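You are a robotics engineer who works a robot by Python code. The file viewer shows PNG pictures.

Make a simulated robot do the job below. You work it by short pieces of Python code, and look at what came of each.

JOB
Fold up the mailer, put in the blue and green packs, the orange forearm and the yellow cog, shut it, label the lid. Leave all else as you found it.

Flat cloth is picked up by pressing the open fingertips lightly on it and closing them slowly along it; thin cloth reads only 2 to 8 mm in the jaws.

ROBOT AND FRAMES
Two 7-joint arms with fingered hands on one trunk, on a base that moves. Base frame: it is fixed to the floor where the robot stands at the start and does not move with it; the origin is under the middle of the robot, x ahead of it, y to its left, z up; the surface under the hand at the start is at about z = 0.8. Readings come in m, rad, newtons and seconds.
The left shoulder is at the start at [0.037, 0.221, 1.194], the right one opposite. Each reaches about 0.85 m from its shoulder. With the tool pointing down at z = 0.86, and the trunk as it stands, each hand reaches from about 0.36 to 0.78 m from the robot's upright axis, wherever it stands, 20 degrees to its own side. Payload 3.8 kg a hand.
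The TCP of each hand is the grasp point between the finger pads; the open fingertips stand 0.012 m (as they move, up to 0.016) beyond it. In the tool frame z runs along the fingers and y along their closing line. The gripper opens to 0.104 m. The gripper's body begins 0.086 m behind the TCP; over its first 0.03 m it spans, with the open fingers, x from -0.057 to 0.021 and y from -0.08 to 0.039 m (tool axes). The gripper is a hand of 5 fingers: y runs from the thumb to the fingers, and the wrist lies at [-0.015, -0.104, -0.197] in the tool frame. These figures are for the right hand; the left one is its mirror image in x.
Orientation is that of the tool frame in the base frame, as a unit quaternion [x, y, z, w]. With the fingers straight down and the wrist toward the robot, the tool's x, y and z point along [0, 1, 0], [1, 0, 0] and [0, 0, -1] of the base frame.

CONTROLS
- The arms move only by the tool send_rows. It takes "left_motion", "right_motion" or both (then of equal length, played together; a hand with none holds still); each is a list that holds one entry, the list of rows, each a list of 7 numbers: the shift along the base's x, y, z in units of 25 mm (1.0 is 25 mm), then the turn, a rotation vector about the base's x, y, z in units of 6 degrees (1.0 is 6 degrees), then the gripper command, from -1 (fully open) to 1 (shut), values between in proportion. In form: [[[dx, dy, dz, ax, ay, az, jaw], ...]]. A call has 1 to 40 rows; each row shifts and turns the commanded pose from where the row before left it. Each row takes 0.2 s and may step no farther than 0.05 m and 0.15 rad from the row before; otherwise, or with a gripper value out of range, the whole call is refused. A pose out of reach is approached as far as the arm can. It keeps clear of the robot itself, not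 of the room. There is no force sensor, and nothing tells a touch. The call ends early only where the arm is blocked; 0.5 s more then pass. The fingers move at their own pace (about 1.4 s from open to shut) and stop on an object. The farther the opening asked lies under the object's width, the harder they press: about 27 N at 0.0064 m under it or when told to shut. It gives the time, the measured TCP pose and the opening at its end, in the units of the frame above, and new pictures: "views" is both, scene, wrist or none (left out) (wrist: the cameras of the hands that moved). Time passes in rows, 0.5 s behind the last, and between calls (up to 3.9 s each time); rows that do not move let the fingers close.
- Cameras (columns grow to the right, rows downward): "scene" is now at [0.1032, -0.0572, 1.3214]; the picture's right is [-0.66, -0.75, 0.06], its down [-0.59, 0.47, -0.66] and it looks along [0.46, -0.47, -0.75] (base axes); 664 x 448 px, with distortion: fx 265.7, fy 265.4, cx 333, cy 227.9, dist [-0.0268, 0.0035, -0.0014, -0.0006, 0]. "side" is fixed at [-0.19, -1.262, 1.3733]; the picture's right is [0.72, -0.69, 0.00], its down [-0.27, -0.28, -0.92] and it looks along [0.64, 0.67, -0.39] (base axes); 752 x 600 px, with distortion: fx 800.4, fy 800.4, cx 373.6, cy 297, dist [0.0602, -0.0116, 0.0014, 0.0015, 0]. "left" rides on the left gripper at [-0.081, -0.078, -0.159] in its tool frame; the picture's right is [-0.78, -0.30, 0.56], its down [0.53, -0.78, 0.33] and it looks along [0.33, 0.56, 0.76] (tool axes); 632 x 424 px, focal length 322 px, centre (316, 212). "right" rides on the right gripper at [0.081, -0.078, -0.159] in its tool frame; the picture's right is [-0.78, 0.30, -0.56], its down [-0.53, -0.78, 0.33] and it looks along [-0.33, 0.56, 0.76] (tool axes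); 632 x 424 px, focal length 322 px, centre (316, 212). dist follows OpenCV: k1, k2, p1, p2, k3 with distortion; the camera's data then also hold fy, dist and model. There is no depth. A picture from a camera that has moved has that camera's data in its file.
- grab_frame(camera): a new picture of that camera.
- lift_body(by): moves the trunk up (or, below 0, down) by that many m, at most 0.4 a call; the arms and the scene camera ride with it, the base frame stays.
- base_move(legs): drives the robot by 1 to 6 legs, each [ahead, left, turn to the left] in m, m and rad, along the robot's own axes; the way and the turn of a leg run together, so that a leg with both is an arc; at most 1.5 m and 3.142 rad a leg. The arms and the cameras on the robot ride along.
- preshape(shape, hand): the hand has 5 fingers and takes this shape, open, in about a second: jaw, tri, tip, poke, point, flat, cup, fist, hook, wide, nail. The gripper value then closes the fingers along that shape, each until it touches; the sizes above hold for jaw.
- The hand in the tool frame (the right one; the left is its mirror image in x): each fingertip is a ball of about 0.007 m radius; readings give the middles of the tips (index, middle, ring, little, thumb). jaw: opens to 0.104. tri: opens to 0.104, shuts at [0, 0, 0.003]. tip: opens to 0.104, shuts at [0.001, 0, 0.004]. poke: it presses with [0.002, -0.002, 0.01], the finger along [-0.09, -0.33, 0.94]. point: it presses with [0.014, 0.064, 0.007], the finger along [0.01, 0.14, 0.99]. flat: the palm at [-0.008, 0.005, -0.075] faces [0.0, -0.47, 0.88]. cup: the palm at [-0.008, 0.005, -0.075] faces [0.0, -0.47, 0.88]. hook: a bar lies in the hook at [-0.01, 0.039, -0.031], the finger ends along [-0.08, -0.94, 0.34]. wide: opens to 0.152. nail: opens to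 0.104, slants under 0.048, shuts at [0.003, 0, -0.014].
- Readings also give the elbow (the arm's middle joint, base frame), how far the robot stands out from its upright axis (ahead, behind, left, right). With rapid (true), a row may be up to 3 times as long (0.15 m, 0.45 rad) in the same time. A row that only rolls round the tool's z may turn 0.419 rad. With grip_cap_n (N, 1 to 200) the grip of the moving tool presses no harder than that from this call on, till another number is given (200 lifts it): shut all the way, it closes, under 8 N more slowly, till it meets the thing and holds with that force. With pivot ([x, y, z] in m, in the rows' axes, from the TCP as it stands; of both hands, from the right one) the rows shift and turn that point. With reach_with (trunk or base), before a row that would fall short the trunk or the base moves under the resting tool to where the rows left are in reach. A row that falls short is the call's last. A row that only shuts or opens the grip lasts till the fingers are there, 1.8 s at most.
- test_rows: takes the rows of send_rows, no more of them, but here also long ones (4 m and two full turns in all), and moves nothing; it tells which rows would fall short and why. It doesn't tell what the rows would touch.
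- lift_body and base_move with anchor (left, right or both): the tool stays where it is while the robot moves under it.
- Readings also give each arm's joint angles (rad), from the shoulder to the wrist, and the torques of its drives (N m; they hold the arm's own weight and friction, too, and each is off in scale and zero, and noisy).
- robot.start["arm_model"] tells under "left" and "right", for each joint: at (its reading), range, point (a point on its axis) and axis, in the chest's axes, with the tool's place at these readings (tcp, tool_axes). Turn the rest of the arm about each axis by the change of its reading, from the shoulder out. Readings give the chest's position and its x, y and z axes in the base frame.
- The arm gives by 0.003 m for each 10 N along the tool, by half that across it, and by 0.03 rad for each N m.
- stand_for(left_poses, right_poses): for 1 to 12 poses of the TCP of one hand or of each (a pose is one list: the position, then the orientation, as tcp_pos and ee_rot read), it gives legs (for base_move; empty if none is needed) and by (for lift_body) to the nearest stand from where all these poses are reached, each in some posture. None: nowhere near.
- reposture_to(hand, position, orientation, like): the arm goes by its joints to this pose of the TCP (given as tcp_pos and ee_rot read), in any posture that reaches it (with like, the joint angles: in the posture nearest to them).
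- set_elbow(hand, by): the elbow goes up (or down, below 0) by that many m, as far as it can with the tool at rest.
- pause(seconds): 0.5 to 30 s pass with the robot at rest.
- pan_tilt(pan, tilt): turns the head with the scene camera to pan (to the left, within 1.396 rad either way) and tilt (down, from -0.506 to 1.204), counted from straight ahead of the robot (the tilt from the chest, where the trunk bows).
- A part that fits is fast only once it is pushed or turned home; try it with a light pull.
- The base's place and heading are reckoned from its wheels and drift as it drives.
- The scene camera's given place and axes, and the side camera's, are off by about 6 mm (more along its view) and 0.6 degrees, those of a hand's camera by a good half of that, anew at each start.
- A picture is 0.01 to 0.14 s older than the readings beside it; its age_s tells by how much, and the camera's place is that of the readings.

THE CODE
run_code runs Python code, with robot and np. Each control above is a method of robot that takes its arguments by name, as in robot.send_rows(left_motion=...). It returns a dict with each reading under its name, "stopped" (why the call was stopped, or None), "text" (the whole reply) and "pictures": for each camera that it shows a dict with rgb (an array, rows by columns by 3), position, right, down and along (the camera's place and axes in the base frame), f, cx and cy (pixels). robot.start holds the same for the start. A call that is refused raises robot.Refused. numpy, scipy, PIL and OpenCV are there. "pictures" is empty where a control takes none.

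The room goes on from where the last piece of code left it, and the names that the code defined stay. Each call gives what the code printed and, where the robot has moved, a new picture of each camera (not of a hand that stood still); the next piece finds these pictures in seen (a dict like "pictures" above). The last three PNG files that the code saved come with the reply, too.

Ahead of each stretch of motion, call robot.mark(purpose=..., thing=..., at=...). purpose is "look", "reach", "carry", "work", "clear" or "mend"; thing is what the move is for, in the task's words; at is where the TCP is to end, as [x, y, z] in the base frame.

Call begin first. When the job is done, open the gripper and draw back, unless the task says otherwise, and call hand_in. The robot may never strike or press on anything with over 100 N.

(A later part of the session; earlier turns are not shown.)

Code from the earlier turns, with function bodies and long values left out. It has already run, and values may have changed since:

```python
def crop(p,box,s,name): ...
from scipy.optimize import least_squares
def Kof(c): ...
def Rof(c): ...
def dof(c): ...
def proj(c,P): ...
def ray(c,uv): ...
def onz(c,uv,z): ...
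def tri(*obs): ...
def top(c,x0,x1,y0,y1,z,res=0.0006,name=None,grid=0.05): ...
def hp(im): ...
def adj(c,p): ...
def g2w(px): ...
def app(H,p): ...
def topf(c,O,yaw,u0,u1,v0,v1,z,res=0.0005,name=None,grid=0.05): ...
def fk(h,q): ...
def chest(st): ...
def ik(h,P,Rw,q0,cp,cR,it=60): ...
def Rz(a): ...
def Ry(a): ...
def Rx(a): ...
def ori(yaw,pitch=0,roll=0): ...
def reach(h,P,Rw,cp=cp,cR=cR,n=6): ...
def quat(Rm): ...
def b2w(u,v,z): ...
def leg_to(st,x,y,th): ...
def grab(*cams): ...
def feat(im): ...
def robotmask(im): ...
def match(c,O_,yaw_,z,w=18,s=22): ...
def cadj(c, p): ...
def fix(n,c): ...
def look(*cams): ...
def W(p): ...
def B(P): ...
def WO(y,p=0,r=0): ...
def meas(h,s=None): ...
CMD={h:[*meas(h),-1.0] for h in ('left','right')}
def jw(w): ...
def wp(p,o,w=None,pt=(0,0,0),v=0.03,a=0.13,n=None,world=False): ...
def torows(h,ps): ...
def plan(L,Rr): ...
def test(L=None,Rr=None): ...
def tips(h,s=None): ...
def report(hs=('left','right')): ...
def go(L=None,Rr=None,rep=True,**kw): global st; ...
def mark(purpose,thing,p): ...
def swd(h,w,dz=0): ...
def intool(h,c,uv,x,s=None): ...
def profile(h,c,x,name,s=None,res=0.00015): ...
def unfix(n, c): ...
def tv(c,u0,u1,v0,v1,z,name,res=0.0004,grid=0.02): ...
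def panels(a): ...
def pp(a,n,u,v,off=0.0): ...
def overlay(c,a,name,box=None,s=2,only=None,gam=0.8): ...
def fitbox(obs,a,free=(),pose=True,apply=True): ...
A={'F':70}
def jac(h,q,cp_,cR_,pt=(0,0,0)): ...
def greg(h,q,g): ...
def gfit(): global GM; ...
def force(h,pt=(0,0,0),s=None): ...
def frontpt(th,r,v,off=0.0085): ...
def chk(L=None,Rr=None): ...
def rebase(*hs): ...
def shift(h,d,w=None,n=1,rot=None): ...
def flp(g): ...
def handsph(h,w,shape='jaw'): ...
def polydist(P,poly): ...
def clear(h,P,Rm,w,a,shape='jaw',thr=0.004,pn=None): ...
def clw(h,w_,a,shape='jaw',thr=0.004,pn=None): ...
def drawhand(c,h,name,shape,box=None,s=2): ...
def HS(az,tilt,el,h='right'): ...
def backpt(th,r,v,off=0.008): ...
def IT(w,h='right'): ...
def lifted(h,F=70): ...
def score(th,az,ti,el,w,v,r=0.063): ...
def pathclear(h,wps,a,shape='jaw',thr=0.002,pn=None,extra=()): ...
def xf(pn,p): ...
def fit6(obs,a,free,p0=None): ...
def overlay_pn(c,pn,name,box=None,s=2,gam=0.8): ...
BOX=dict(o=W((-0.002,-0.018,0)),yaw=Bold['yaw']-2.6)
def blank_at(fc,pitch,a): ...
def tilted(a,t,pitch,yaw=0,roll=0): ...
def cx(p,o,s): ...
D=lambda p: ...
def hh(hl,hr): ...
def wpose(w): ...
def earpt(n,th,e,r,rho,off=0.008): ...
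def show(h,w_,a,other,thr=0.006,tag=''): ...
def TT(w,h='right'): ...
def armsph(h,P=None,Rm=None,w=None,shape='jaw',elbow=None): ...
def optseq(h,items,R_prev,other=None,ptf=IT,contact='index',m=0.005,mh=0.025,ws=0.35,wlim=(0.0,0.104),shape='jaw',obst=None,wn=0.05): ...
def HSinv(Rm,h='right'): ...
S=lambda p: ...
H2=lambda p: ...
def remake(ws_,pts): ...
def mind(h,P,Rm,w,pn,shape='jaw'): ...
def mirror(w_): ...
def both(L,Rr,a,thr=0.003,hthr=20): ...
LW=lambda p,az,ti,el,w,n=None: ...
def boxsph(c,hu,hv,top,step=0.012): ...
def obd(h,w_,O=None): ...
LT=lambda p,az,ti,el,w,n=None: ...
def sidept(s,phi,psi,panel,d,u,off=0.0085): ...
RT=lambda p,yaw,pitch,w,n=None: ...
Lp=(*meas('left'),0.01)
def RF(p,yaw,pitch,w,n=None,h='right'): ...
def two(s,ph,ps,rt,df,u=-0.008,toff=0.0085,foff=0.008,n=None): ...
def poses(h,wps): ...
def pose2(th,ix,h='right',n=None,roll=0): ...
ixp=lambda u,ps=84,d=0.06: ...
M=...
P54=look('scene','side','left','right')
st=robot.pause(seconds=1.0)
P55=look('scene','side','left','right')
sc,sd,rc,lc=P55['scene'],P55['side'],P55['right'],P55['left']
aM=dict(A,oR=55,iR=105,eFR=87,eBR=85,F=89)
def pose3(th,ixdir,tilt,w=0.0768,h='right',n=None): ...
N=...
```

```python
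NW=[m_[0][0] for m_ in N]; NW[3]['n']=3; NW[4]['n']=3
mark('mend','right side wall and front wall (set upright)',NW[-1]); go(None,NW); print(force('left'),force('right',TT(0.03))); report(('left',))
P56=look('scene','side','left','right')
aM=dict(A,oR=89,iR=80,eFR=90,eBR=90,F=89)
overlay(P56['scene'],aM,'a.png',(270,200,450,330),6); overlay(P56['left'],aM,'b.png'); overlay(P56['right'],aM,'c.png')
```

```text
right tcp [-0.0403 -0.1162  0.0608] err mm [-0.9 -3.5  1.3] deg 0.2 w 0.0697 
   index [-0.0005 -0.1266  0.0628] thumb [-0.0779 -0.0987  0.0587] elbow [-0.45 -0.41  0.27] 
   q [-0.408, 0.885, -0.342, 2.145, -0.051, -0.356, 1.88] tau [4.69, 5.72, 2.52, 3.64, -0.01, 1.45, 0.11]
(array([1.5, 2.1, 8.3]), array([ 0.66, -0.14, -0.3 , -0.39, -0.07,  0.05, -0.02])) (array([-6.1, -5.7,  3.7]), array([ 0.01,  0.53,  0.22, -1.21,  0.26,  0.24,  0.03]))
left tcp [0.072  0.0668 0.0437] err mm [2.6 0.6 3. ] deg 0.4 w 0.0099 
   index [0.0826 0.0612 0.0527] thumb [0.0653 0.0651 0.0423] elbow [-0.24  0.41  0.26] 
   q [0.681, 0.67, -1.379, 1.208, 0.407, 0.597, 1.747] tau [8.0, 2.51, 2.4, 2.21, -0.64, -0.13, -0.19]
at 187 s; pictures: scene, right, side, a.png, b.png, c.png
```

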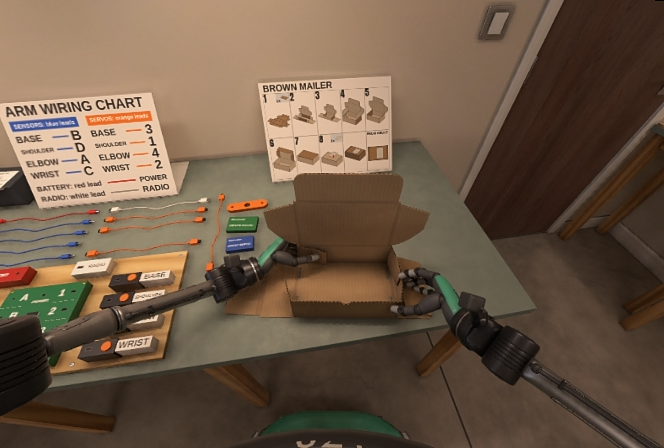

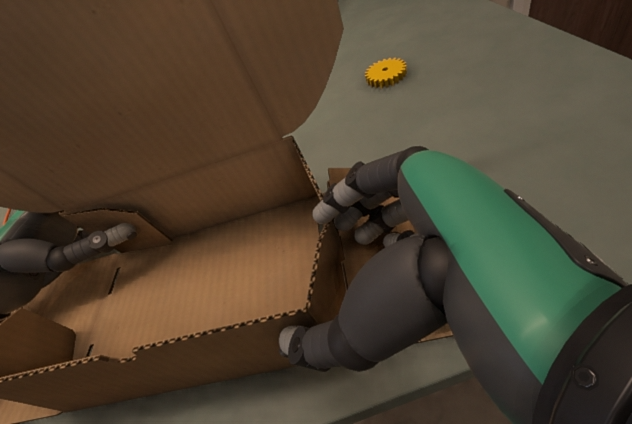

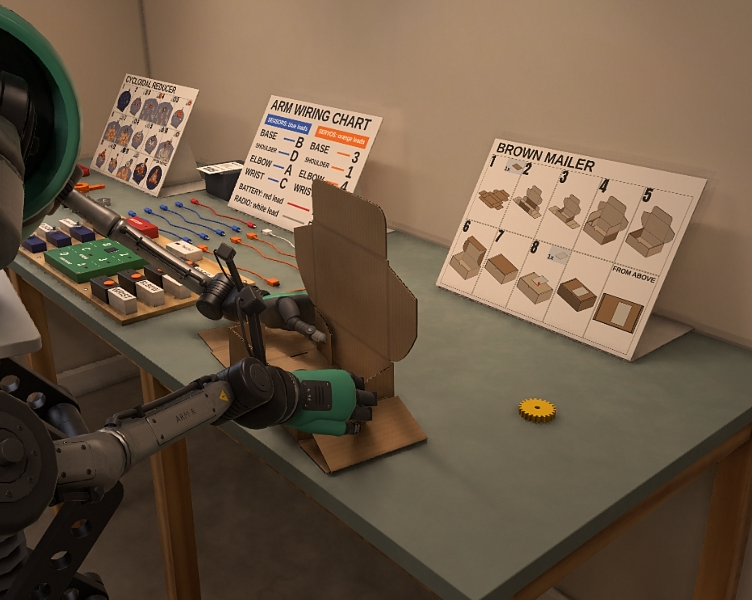

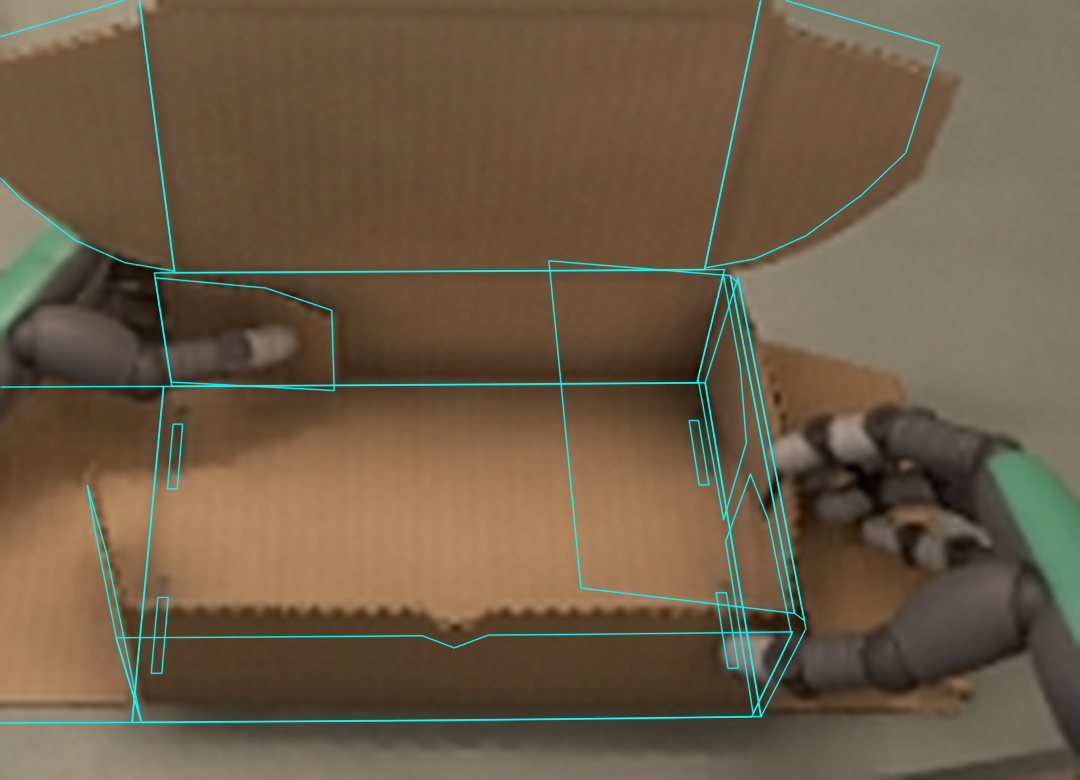

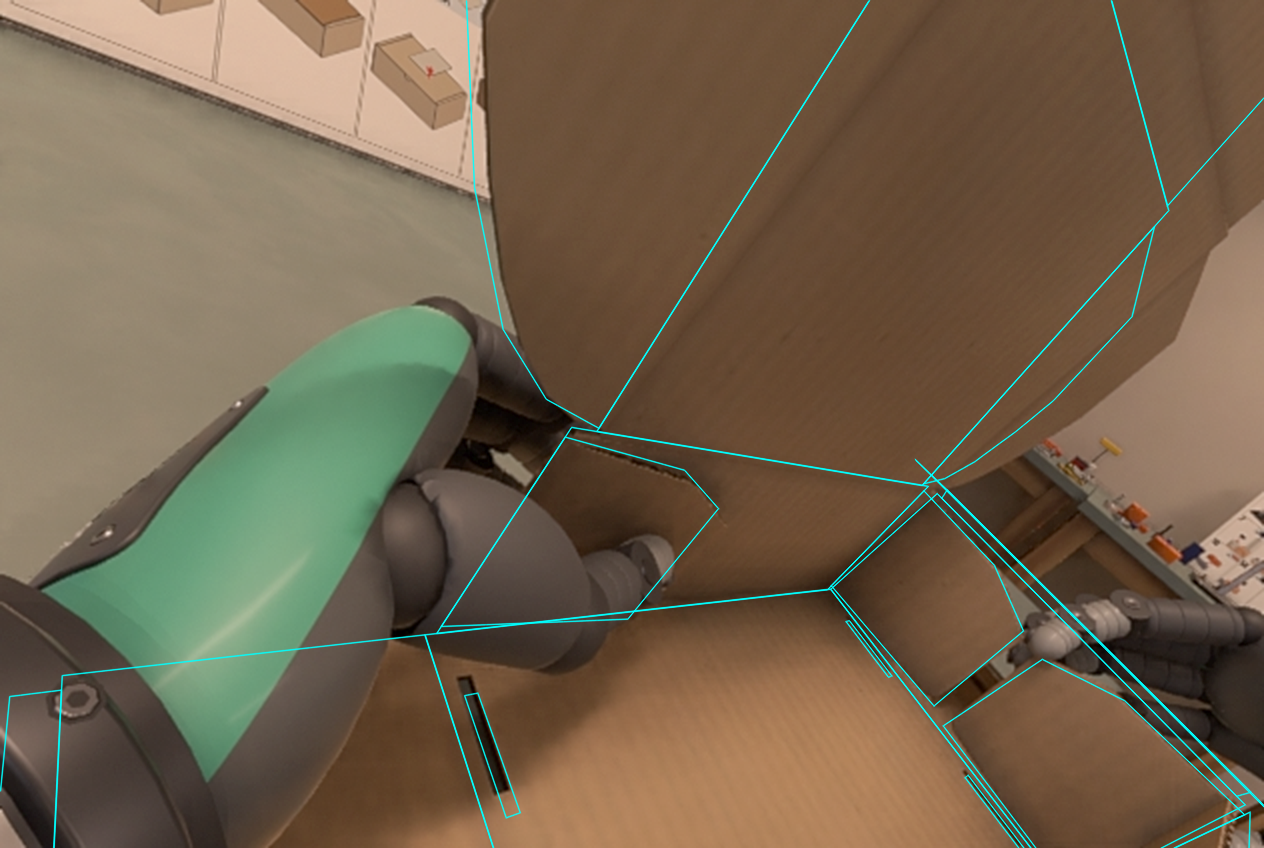

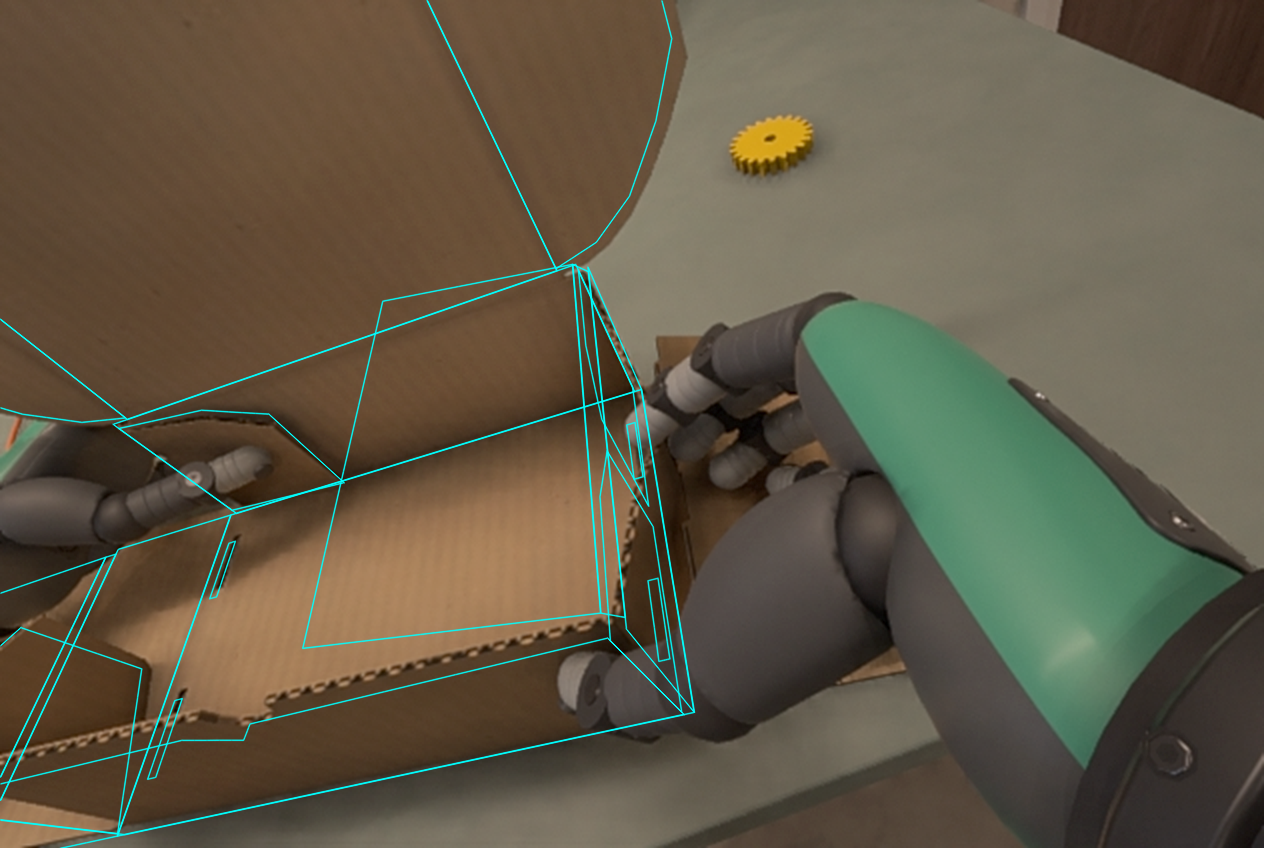

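```python
st=robot.pause(seconds=0.5); print(tips('right'),st['right_grip_width'])
P56=look('scene','side','left','right'); sc,sd,rc,lc=P56['scene'],P56['side'],P56['right'],P56['left']
S6=lambda p:cx(p,(270,200),6)
A.update(F=92,B=91,eFR=85,eBR=85,oR=2,iR=145)
obs=[(lc,H2((465,677)),'base',0.055,0.109),(lc,H2((500,793)),'base',0.024,0.109),(lc,H2((832,590)),'base',0.074,-0.114),(rc,H2((238,537)),'base',0.055,0.109),(rc,H2((181,692)),'base',-0.024,0.109),
(sc,S6((181,410)),'base',0.055,0.109),(sc,S6((163,578)),'base',-0.024,0.109),(sc,S6((722,583)),'base',-0.024,-0.109),(sc,S6((965,712)),'oR',-0.074,-0.191),(sd,(328,473),'oR',-0.074,-0.191),(sd,(427,440),'oR',0.074,-0.191),(sd,(396,396),'iR',0.068,-0.272),(rc,H2((657,337)),'iR',0.068,-0.272),
(rc,H2((612,620)),'F',-0.149,-0.113),(sc,S6((124,606)),'F',-0.149,0.113),(sd,(391,361),'B',0.149,-0.108),(sd,(385,254),'lid',0.293,-0.103)]
fitbox(obs,A,('oR','iR','B','F'))
overlay(sd,A,'a.png',(180,270,450,490),4); overlay(rc,A,'b.png'); print(tips('right'))
```

```text
[[ 0.0007 -0.1255  0.0627]
 [-0.0007 -0.1358  0.0479]
 [-0.0091 -0.146   0.0381]
 [-0.0188 -0.1625  0.033 ]
 [-0.078  -0.0962  0.0598]] 0.0696
shift [ 0.0045 -0.0019] turn -0.37 {'oR': np.float64(-5.4), 'iR': np.float64(156.8), 'B': np.float64(92.9), 'F': np.float64(90.3)} res [4.1 6.8 4.6 3.3 2.1 0.7 1.5 0.4 1.6 4.8 2.1 1.7 7.5 5.  2.1 1.7 6.4]
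[[-0.003  -0.1236  0.0627]
 [-0.0043 -0.1339  0.0479]
 [-0.0127 -0.1442  0.0381]
 [-0.0223 -0.1608  0.033 ]
 [-0.0818 -0.0948  0.0598]]
at 188 s; pictures: scene, side, a.png, b.png
```

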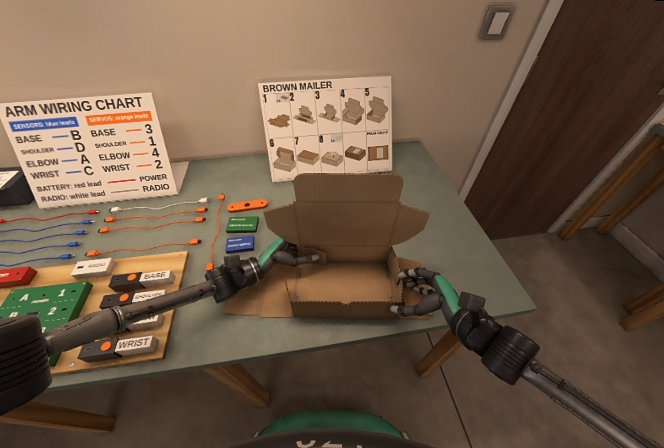

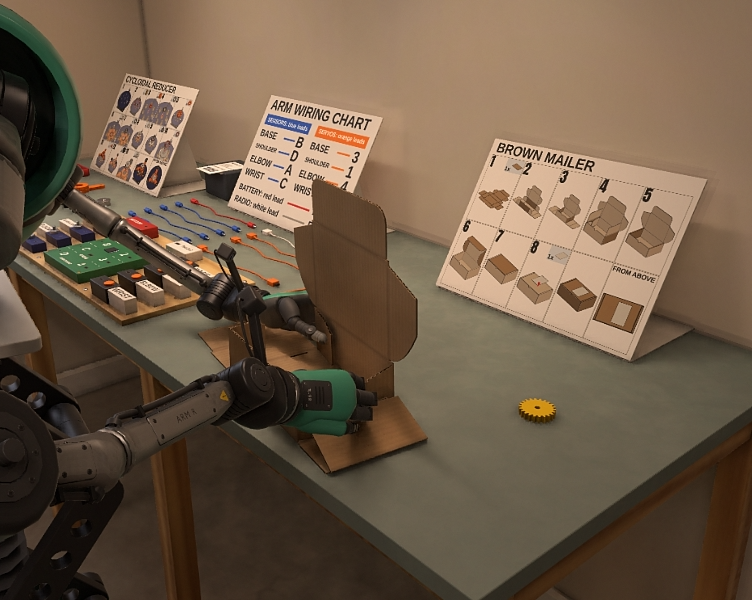

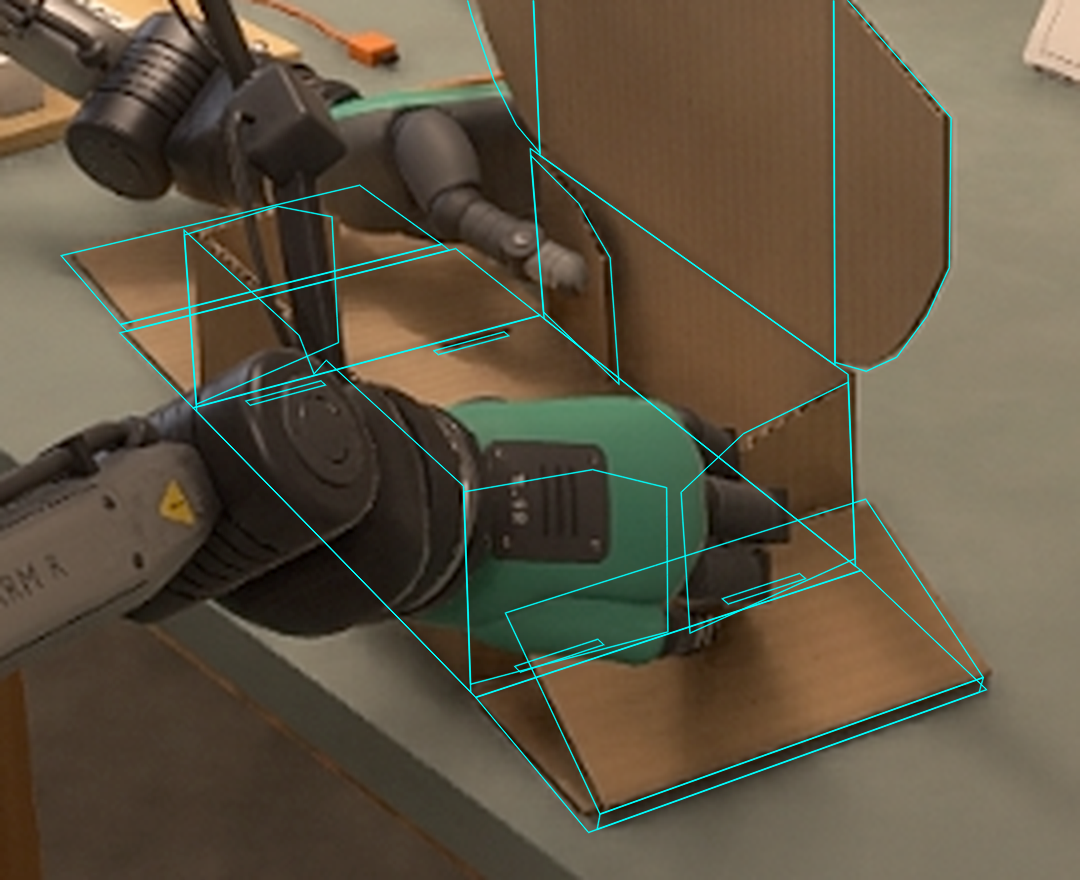

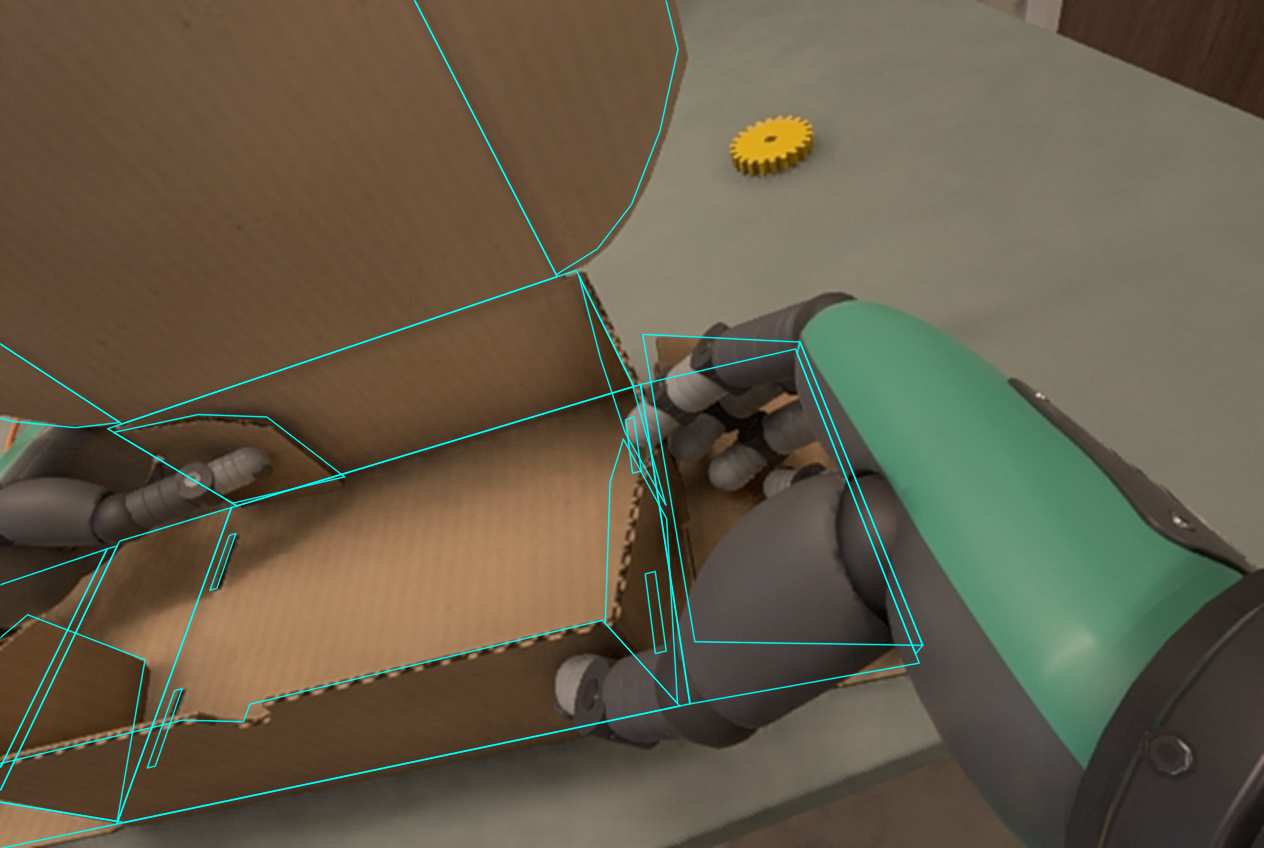

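```python
A.update(oR=0,iR=152,eFR=77,eBR=77,B=91)
Q=[wp((-0.094,-0.105,0.066),HS(69,35,0),0.08,pt=TT(0.08),n=1),wp((-0.094,-0.16,0.078),HS(73,33,6),0.082,pt=TT(0.082),n=2),wp((-0.082,-0.212,0.066),HS(78,32,14),0.084,pt=TT(0.084),n=2),wp((-0.06,-0.222,0.04),HS(80,32,22),0.084,pt=TT(0.084),n=2)]
for w_,ph,ps in zip(Q,(0,10,25,30),(150,120,90,80)): show('right',w_,dict(A,F=85,oR=ph,iR=ps),Lp)
if chk(None,Q):
    mark('mend','right side wall',Q[-1]); go(None,Q); print(force('left'))
P57=look('scene','side','left','right')
aM=dict(A,oR=28,iR=80,F=83)
overlay(P57['scene'],aM,'a.png',(270,200,480,340),5); overlay(P57['side'],aM,'b.png',(180,270,450,490),4); overlay(P57['right'],aM,'c.png')
```

```text
[-0.094 -0.105  0.066] 0.35 (199, 'thumb_tip', 'index_tip') {'F:thumb_tip': 5, 'eFR:index_tip': 4, 'iR:ring_tip': 5}
 [-0.094 -0.16   0.078] 0.373 (244, 'thumb_tip', 'index_tip') {}
 [-0.082 -0.212  0.066] 0.431 (276, 'index_tip', 'index_tip') {}
 [-0.06  -0.222  0.04 ] 0.478 (270, 'index_tip', 'index_tip') {}
7 rows: ok
right tcp [-0.0126 -0.2231  0.0574] err mm [ 0.4 -0.6  0.1] deg 0.3 w 0.0863 
   index [ 0.0321 -0.2156  0.0755] thumb [-0.0595 -0.2225  0.0394] elbow [-0.41 -0.44  0.3 ] 
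   q [-0.192, 1.044, -0.358, 1.587, -0.218, 0.606, 1.899] tau [6.71, 10.52, 4.15, 1.89, 0.5, 0.87, 0.0]
(array([2.6, 0.8, 9.2]), array([ 0.6 , -0.2 , -0.42, -0.44, -0.04,  0.04,  0.05]))
at 189 s; pictures: scene, right, side, a.png, b.png, c.png
```

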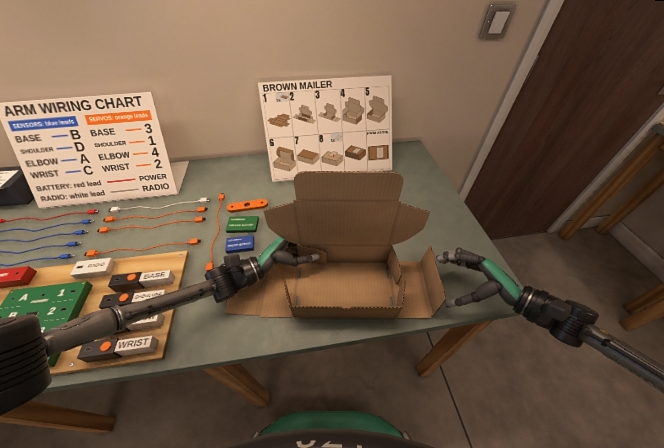

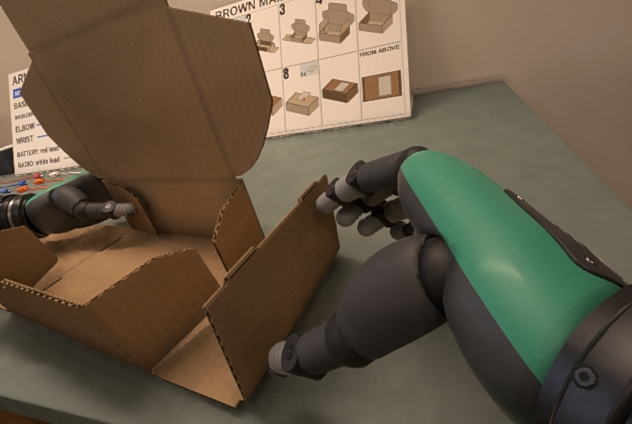

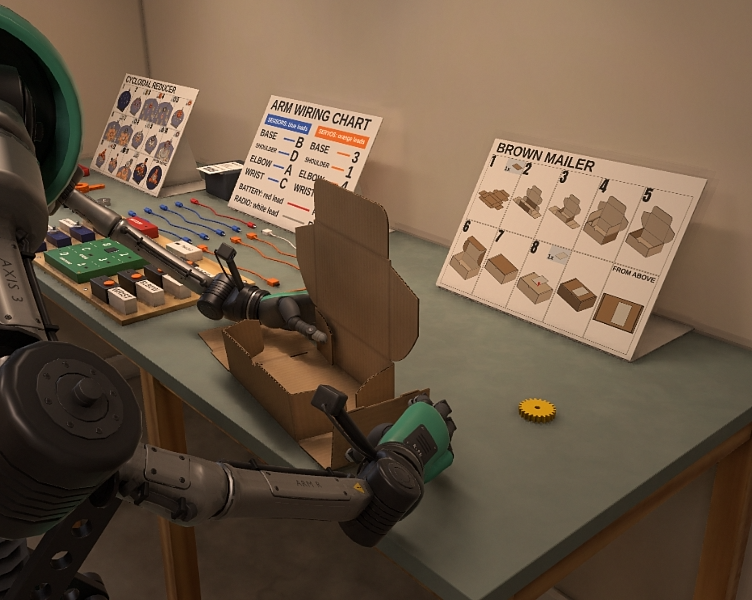

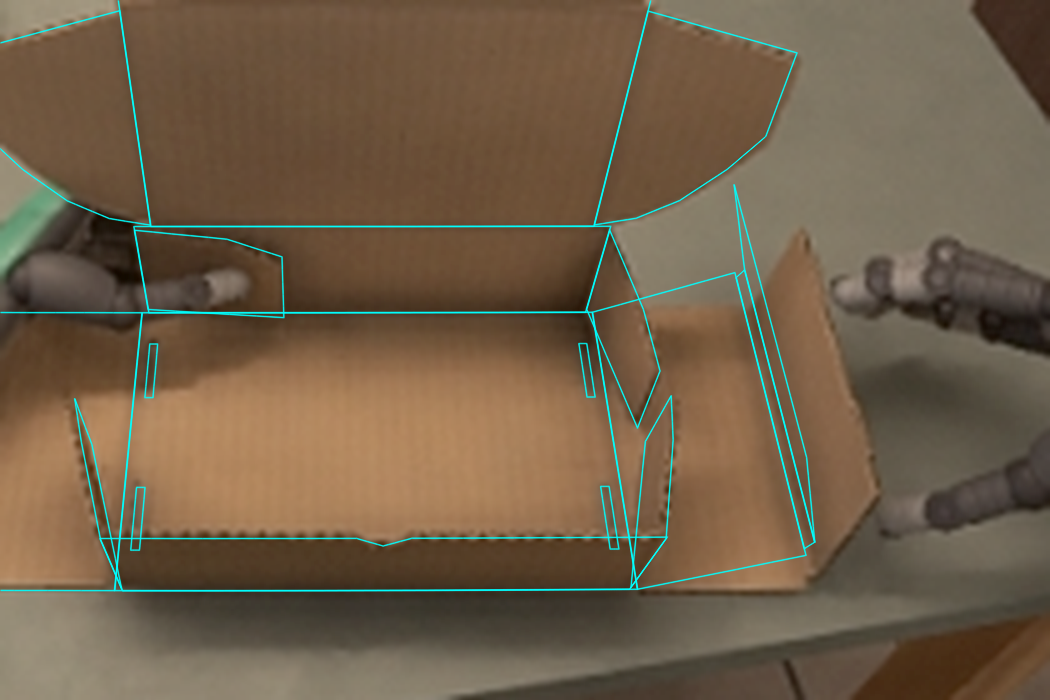

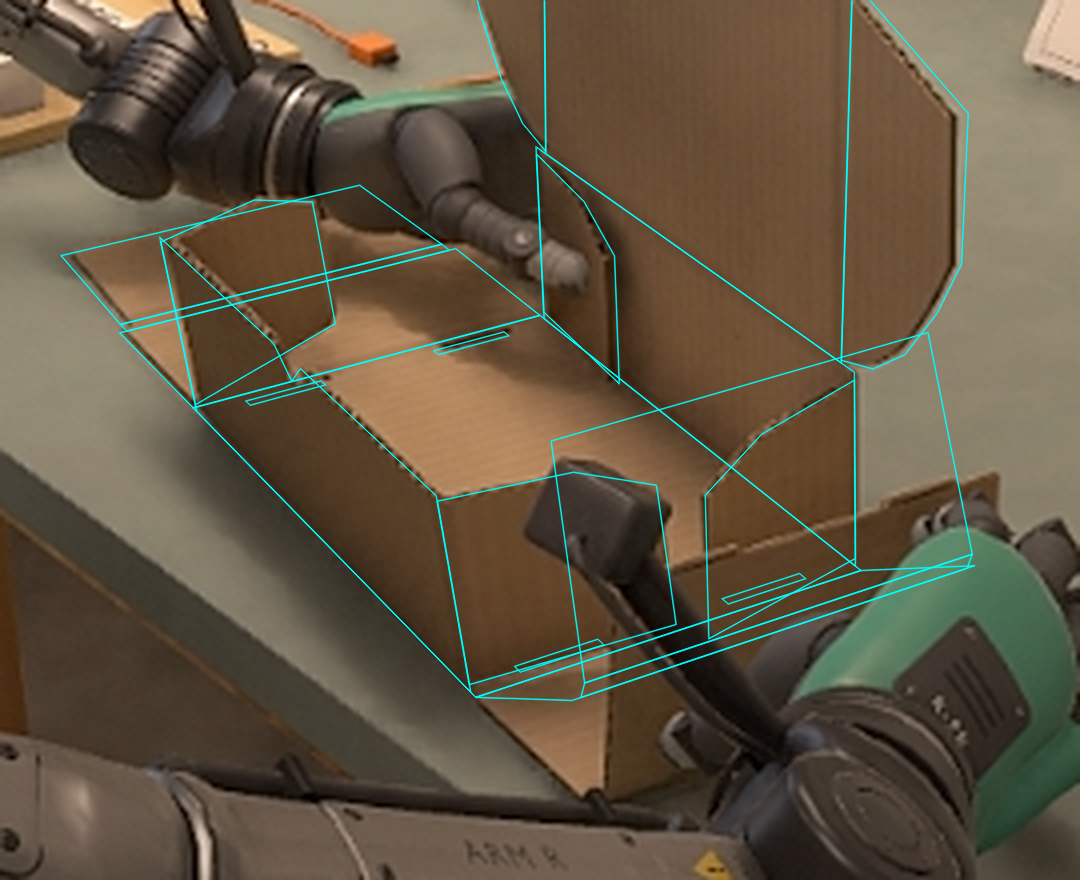

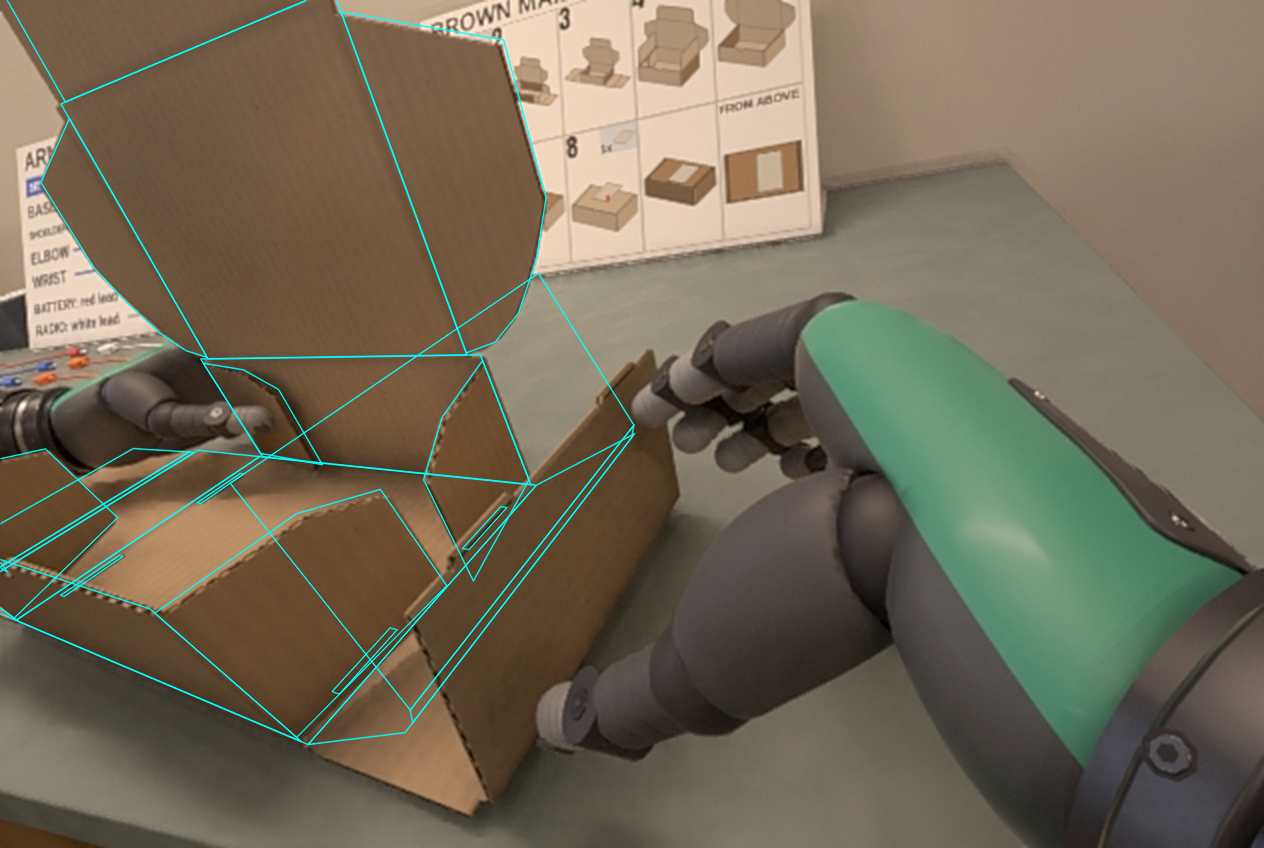

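```python
w_=shift('left',(0.009,0,0),n=2,rot=(0,5,0)); mark('mend','back wall (lean it out a little)',w_); go([w_]); print(force('left')); print(tips('left'))
P58=look('scene','side','left','right')
aM=dict(A,oR=0,iR=80,F=84,B=83)
overlay(P58['scene'],aM,'a.png',(270,200,480,340),5); overlay(P58['left'],aM,'b.png'); overlay(P58['right'],aM,'c.png')
```

```text
left tcp [0.0758 0.0697 0.0433] err mm [2.4 1.2 2.6] deg 0.7 w 0.0098 
   index [0.0874 0.0643 0.0508] thumb [0.0681 0.0677 0.0436] elbow [-0.23  0.41  0.27] 
   q [0.744, 0.668, -1.438, 1.197, 0.401, 0.562, 1.871] tau [8.77, 2.93, 2.59, 1.5, -0.5, -0.84, -0.24]
(array([-1.6,  2.6, 10.6]), array([ 0.74,  0.17, -0.38,  0.06, -0.06, -0.01, -0.01]))
[[0.0874 0.0643 0.0508]
 [0.086  0.0692 0.0327]
 [0.084  0.0763 0.0174]
 [0.0909 0.0902 0.0053]
 [0.0681 0.0677 0.0436]]
at 190 s; pictures: scene, left, side, a.png, b.png, c.png
```

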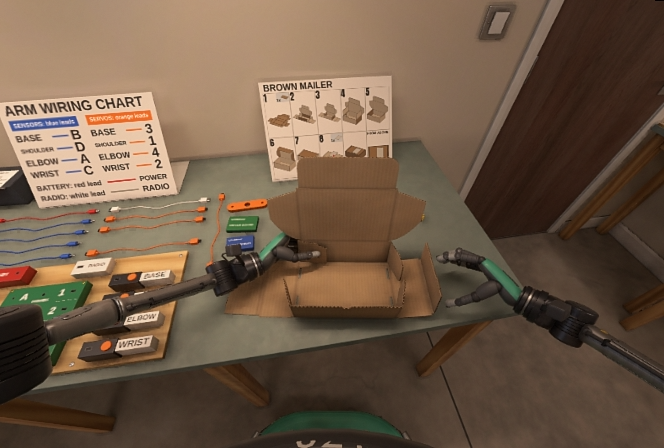

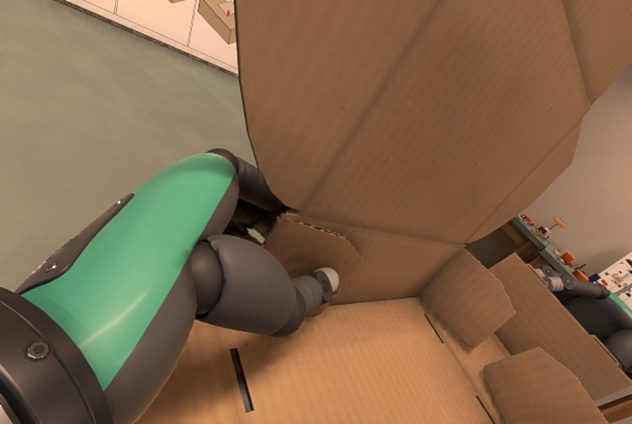

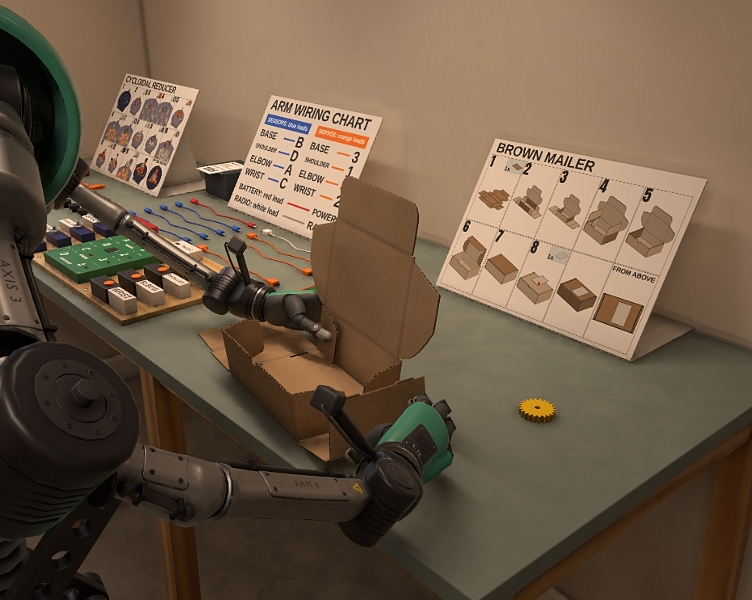

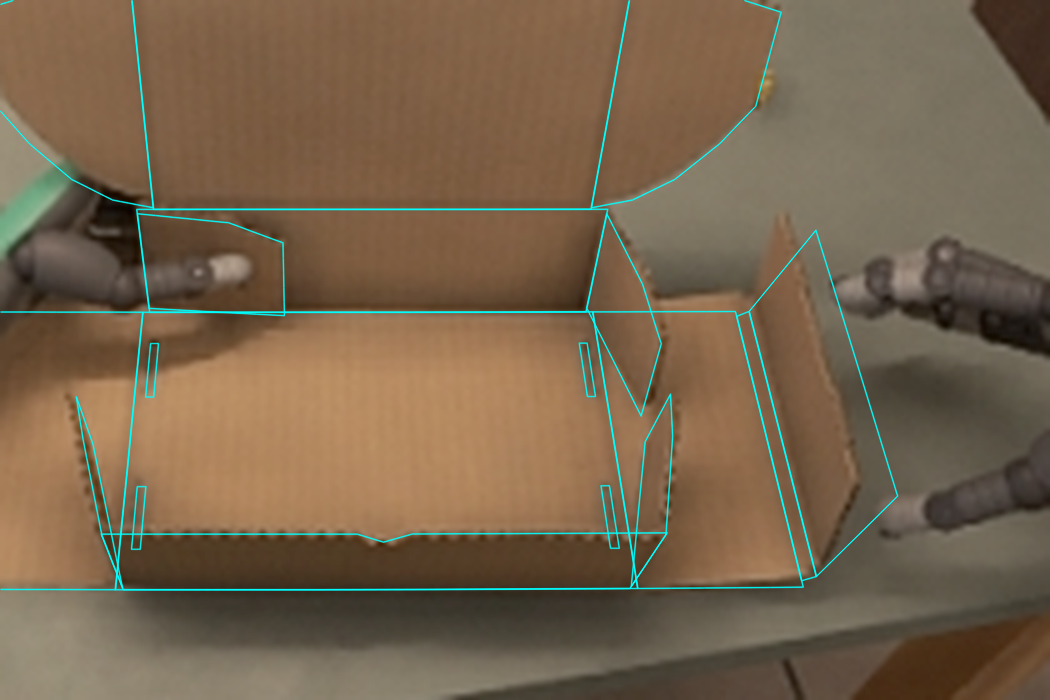

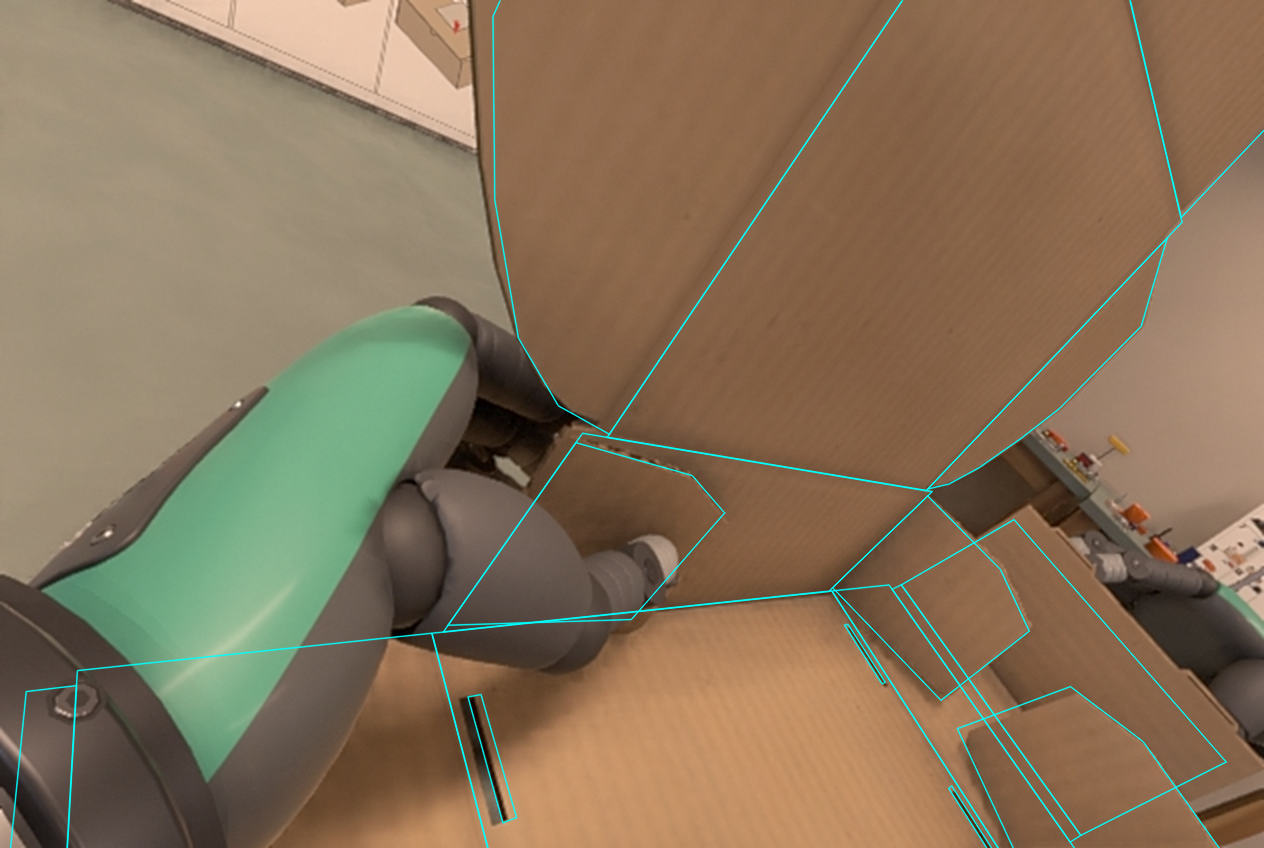

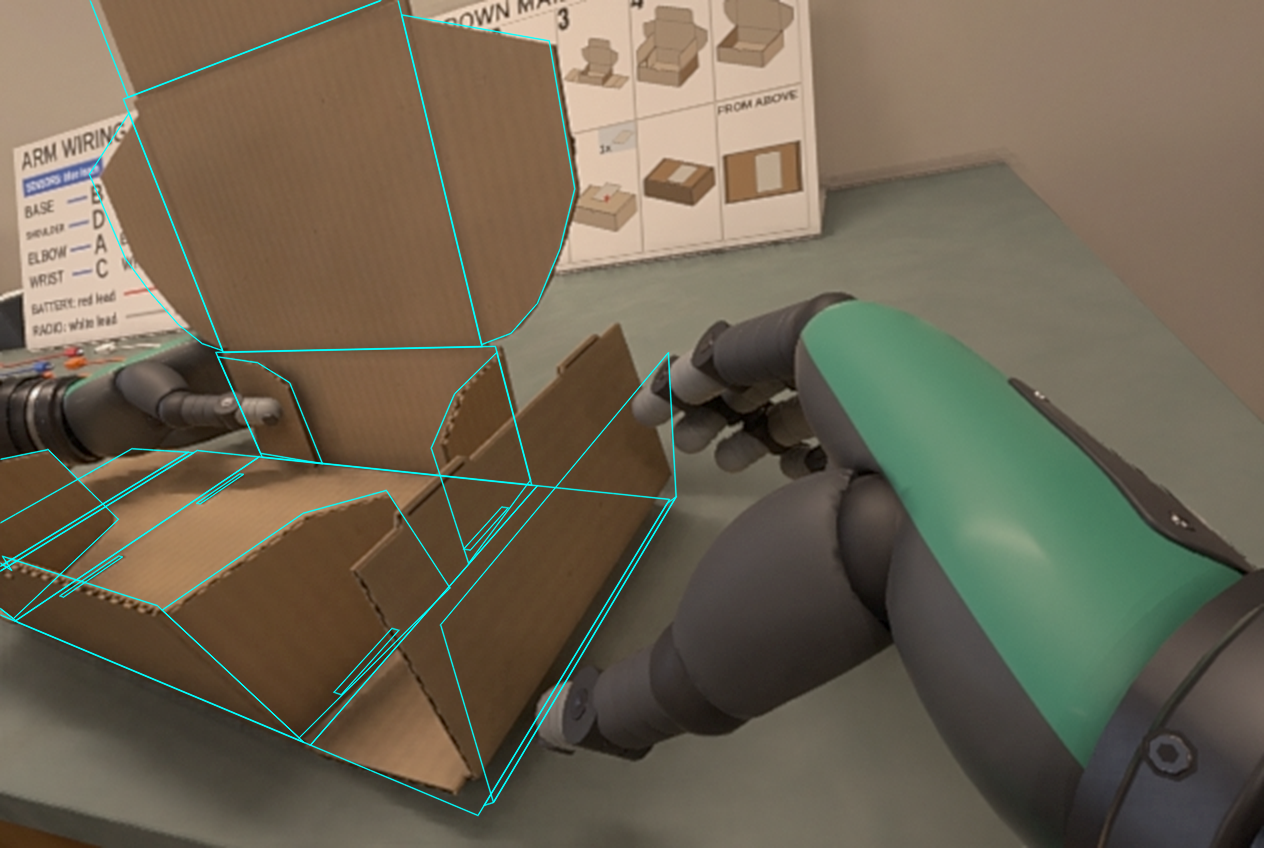

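```python
A.update(oR=8,iR=85,F=84,B=83,eFR=75,eBR=75); rebase('right')
RH=lambda p,az,ti,el,w=0.084,n=None: dict(wp(p,HS(az,ti,el),w,pt=TT(w),n=n))
U=[(RH((-0.052,-0.208,0.0115),71,31,24,n=2),8,85),(RH((-0.05,-0.186,0.011),70,31,24,n=2),15,85),(RH(sidept(-1,36,85,'o',0.063,-0.05),76,30,17),36,85),(RH(sidept(-1,62,85,'o',0.06,-0.052),84,30,7),62,85),(RH(sidept(-1,90.5,85,'o',0.057,-0.056),89,30,-1),90,85)]
for w_,ph,ps in U: show('right',w_,dict(A,F=80,oR=ph,iR=ps),Lp,thr=0.005)
UW=[u_[0] for u_ in U]
if chk(None,UW):
    mark('work','right side wall',UW[-1]); go(None,UW); print(force('left'))
P59=look('scene','side','left','right')
aM=dict(A,oR=89,iR=85,F=79,B=84,eFR=90,eBR=90)
overlay(P59['scene'],aM,'a.png',(270,200,480,340),5); overlay(P59['left'],aM,'b.png'); overlay(P59['right'],aM,'c.png')
```

```text
[-0.052 -0.208  0.011] 0.481 (267, 'index_tip', 'index_tip') {'table:thumb_tip': 5}
 [-0.05  -0.186  0.011] 0.473 (246, 'index_tip', 'index_tip') {'table:thumb_tip': 4, 'oR:thumb': 1, 'oR:thumb_tip': -3, 'sR:thumb': 0, 'sR:thumb_tip': -3, 'iR:middle_tip': 4, 'iR:thumb': 0, 'iR:index_tip': -3, 'iR:thumb_tip': 1}
 [-0.05  -0.172  0.031] 0.462 (230, 'index_tip', 'index_tip') {'oR:middle_tip': 1, 'oR:thumb': 1, 'oR:thumb_tip': 0, 'sR:middle_tip': 1, 'sR:thumb': 1, 'sR:index_tip': 1, 'sR:thumb_tip': 1, 'iR:middle_tip': 1, 'iR:thumb': 5, 'iR:index_tip': -4}
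 [-0.052 -0.152  0.05 ] 0.448 (206, 'index_tip', 'index_tip') {'oR:index_tip': -6, 'oR:thumb_tip': 0, 'sR:index_tip': -6, 'iR:index_tip': 1}
 [-0.056 -0.125  0.058] 0.436 (177, 'index_tip', 'index_tip') {'eFR:thumb_tip': -4, 'eBR:index': 4, 'eBR:index_tip': -8, 'eBR:middle_tip': 0, 'oR:index_tip': -1, 'oR:thumb_tip': 0}
8 rows: ok
right tcp [-0.003  -0.1282  0.0688] err mm [ 3.1 -0.1 10.1] deg 2.9 w 0.08 
   index [ 0.047  -0.1177  0.0832] thumb [-0.046  -0.1282  0.0601] elbow [-0.36 -0.44  0.32] 
   q [0.19, 1.14, -0.833, 1.785, -0.234, 0.237, 2.288] tau [-0.47, 8.26, -1.44, -2.04, -0.8, -2.32, 0.21]
(array([ 3.7, 10.9,  7.8]), array([-0.58, -0.51,  0.03, -0.53,  0.07,  0.04,  0.11]))
at 193 s; pictures: scene, right, left, side, a.png, b.png, c.png
```

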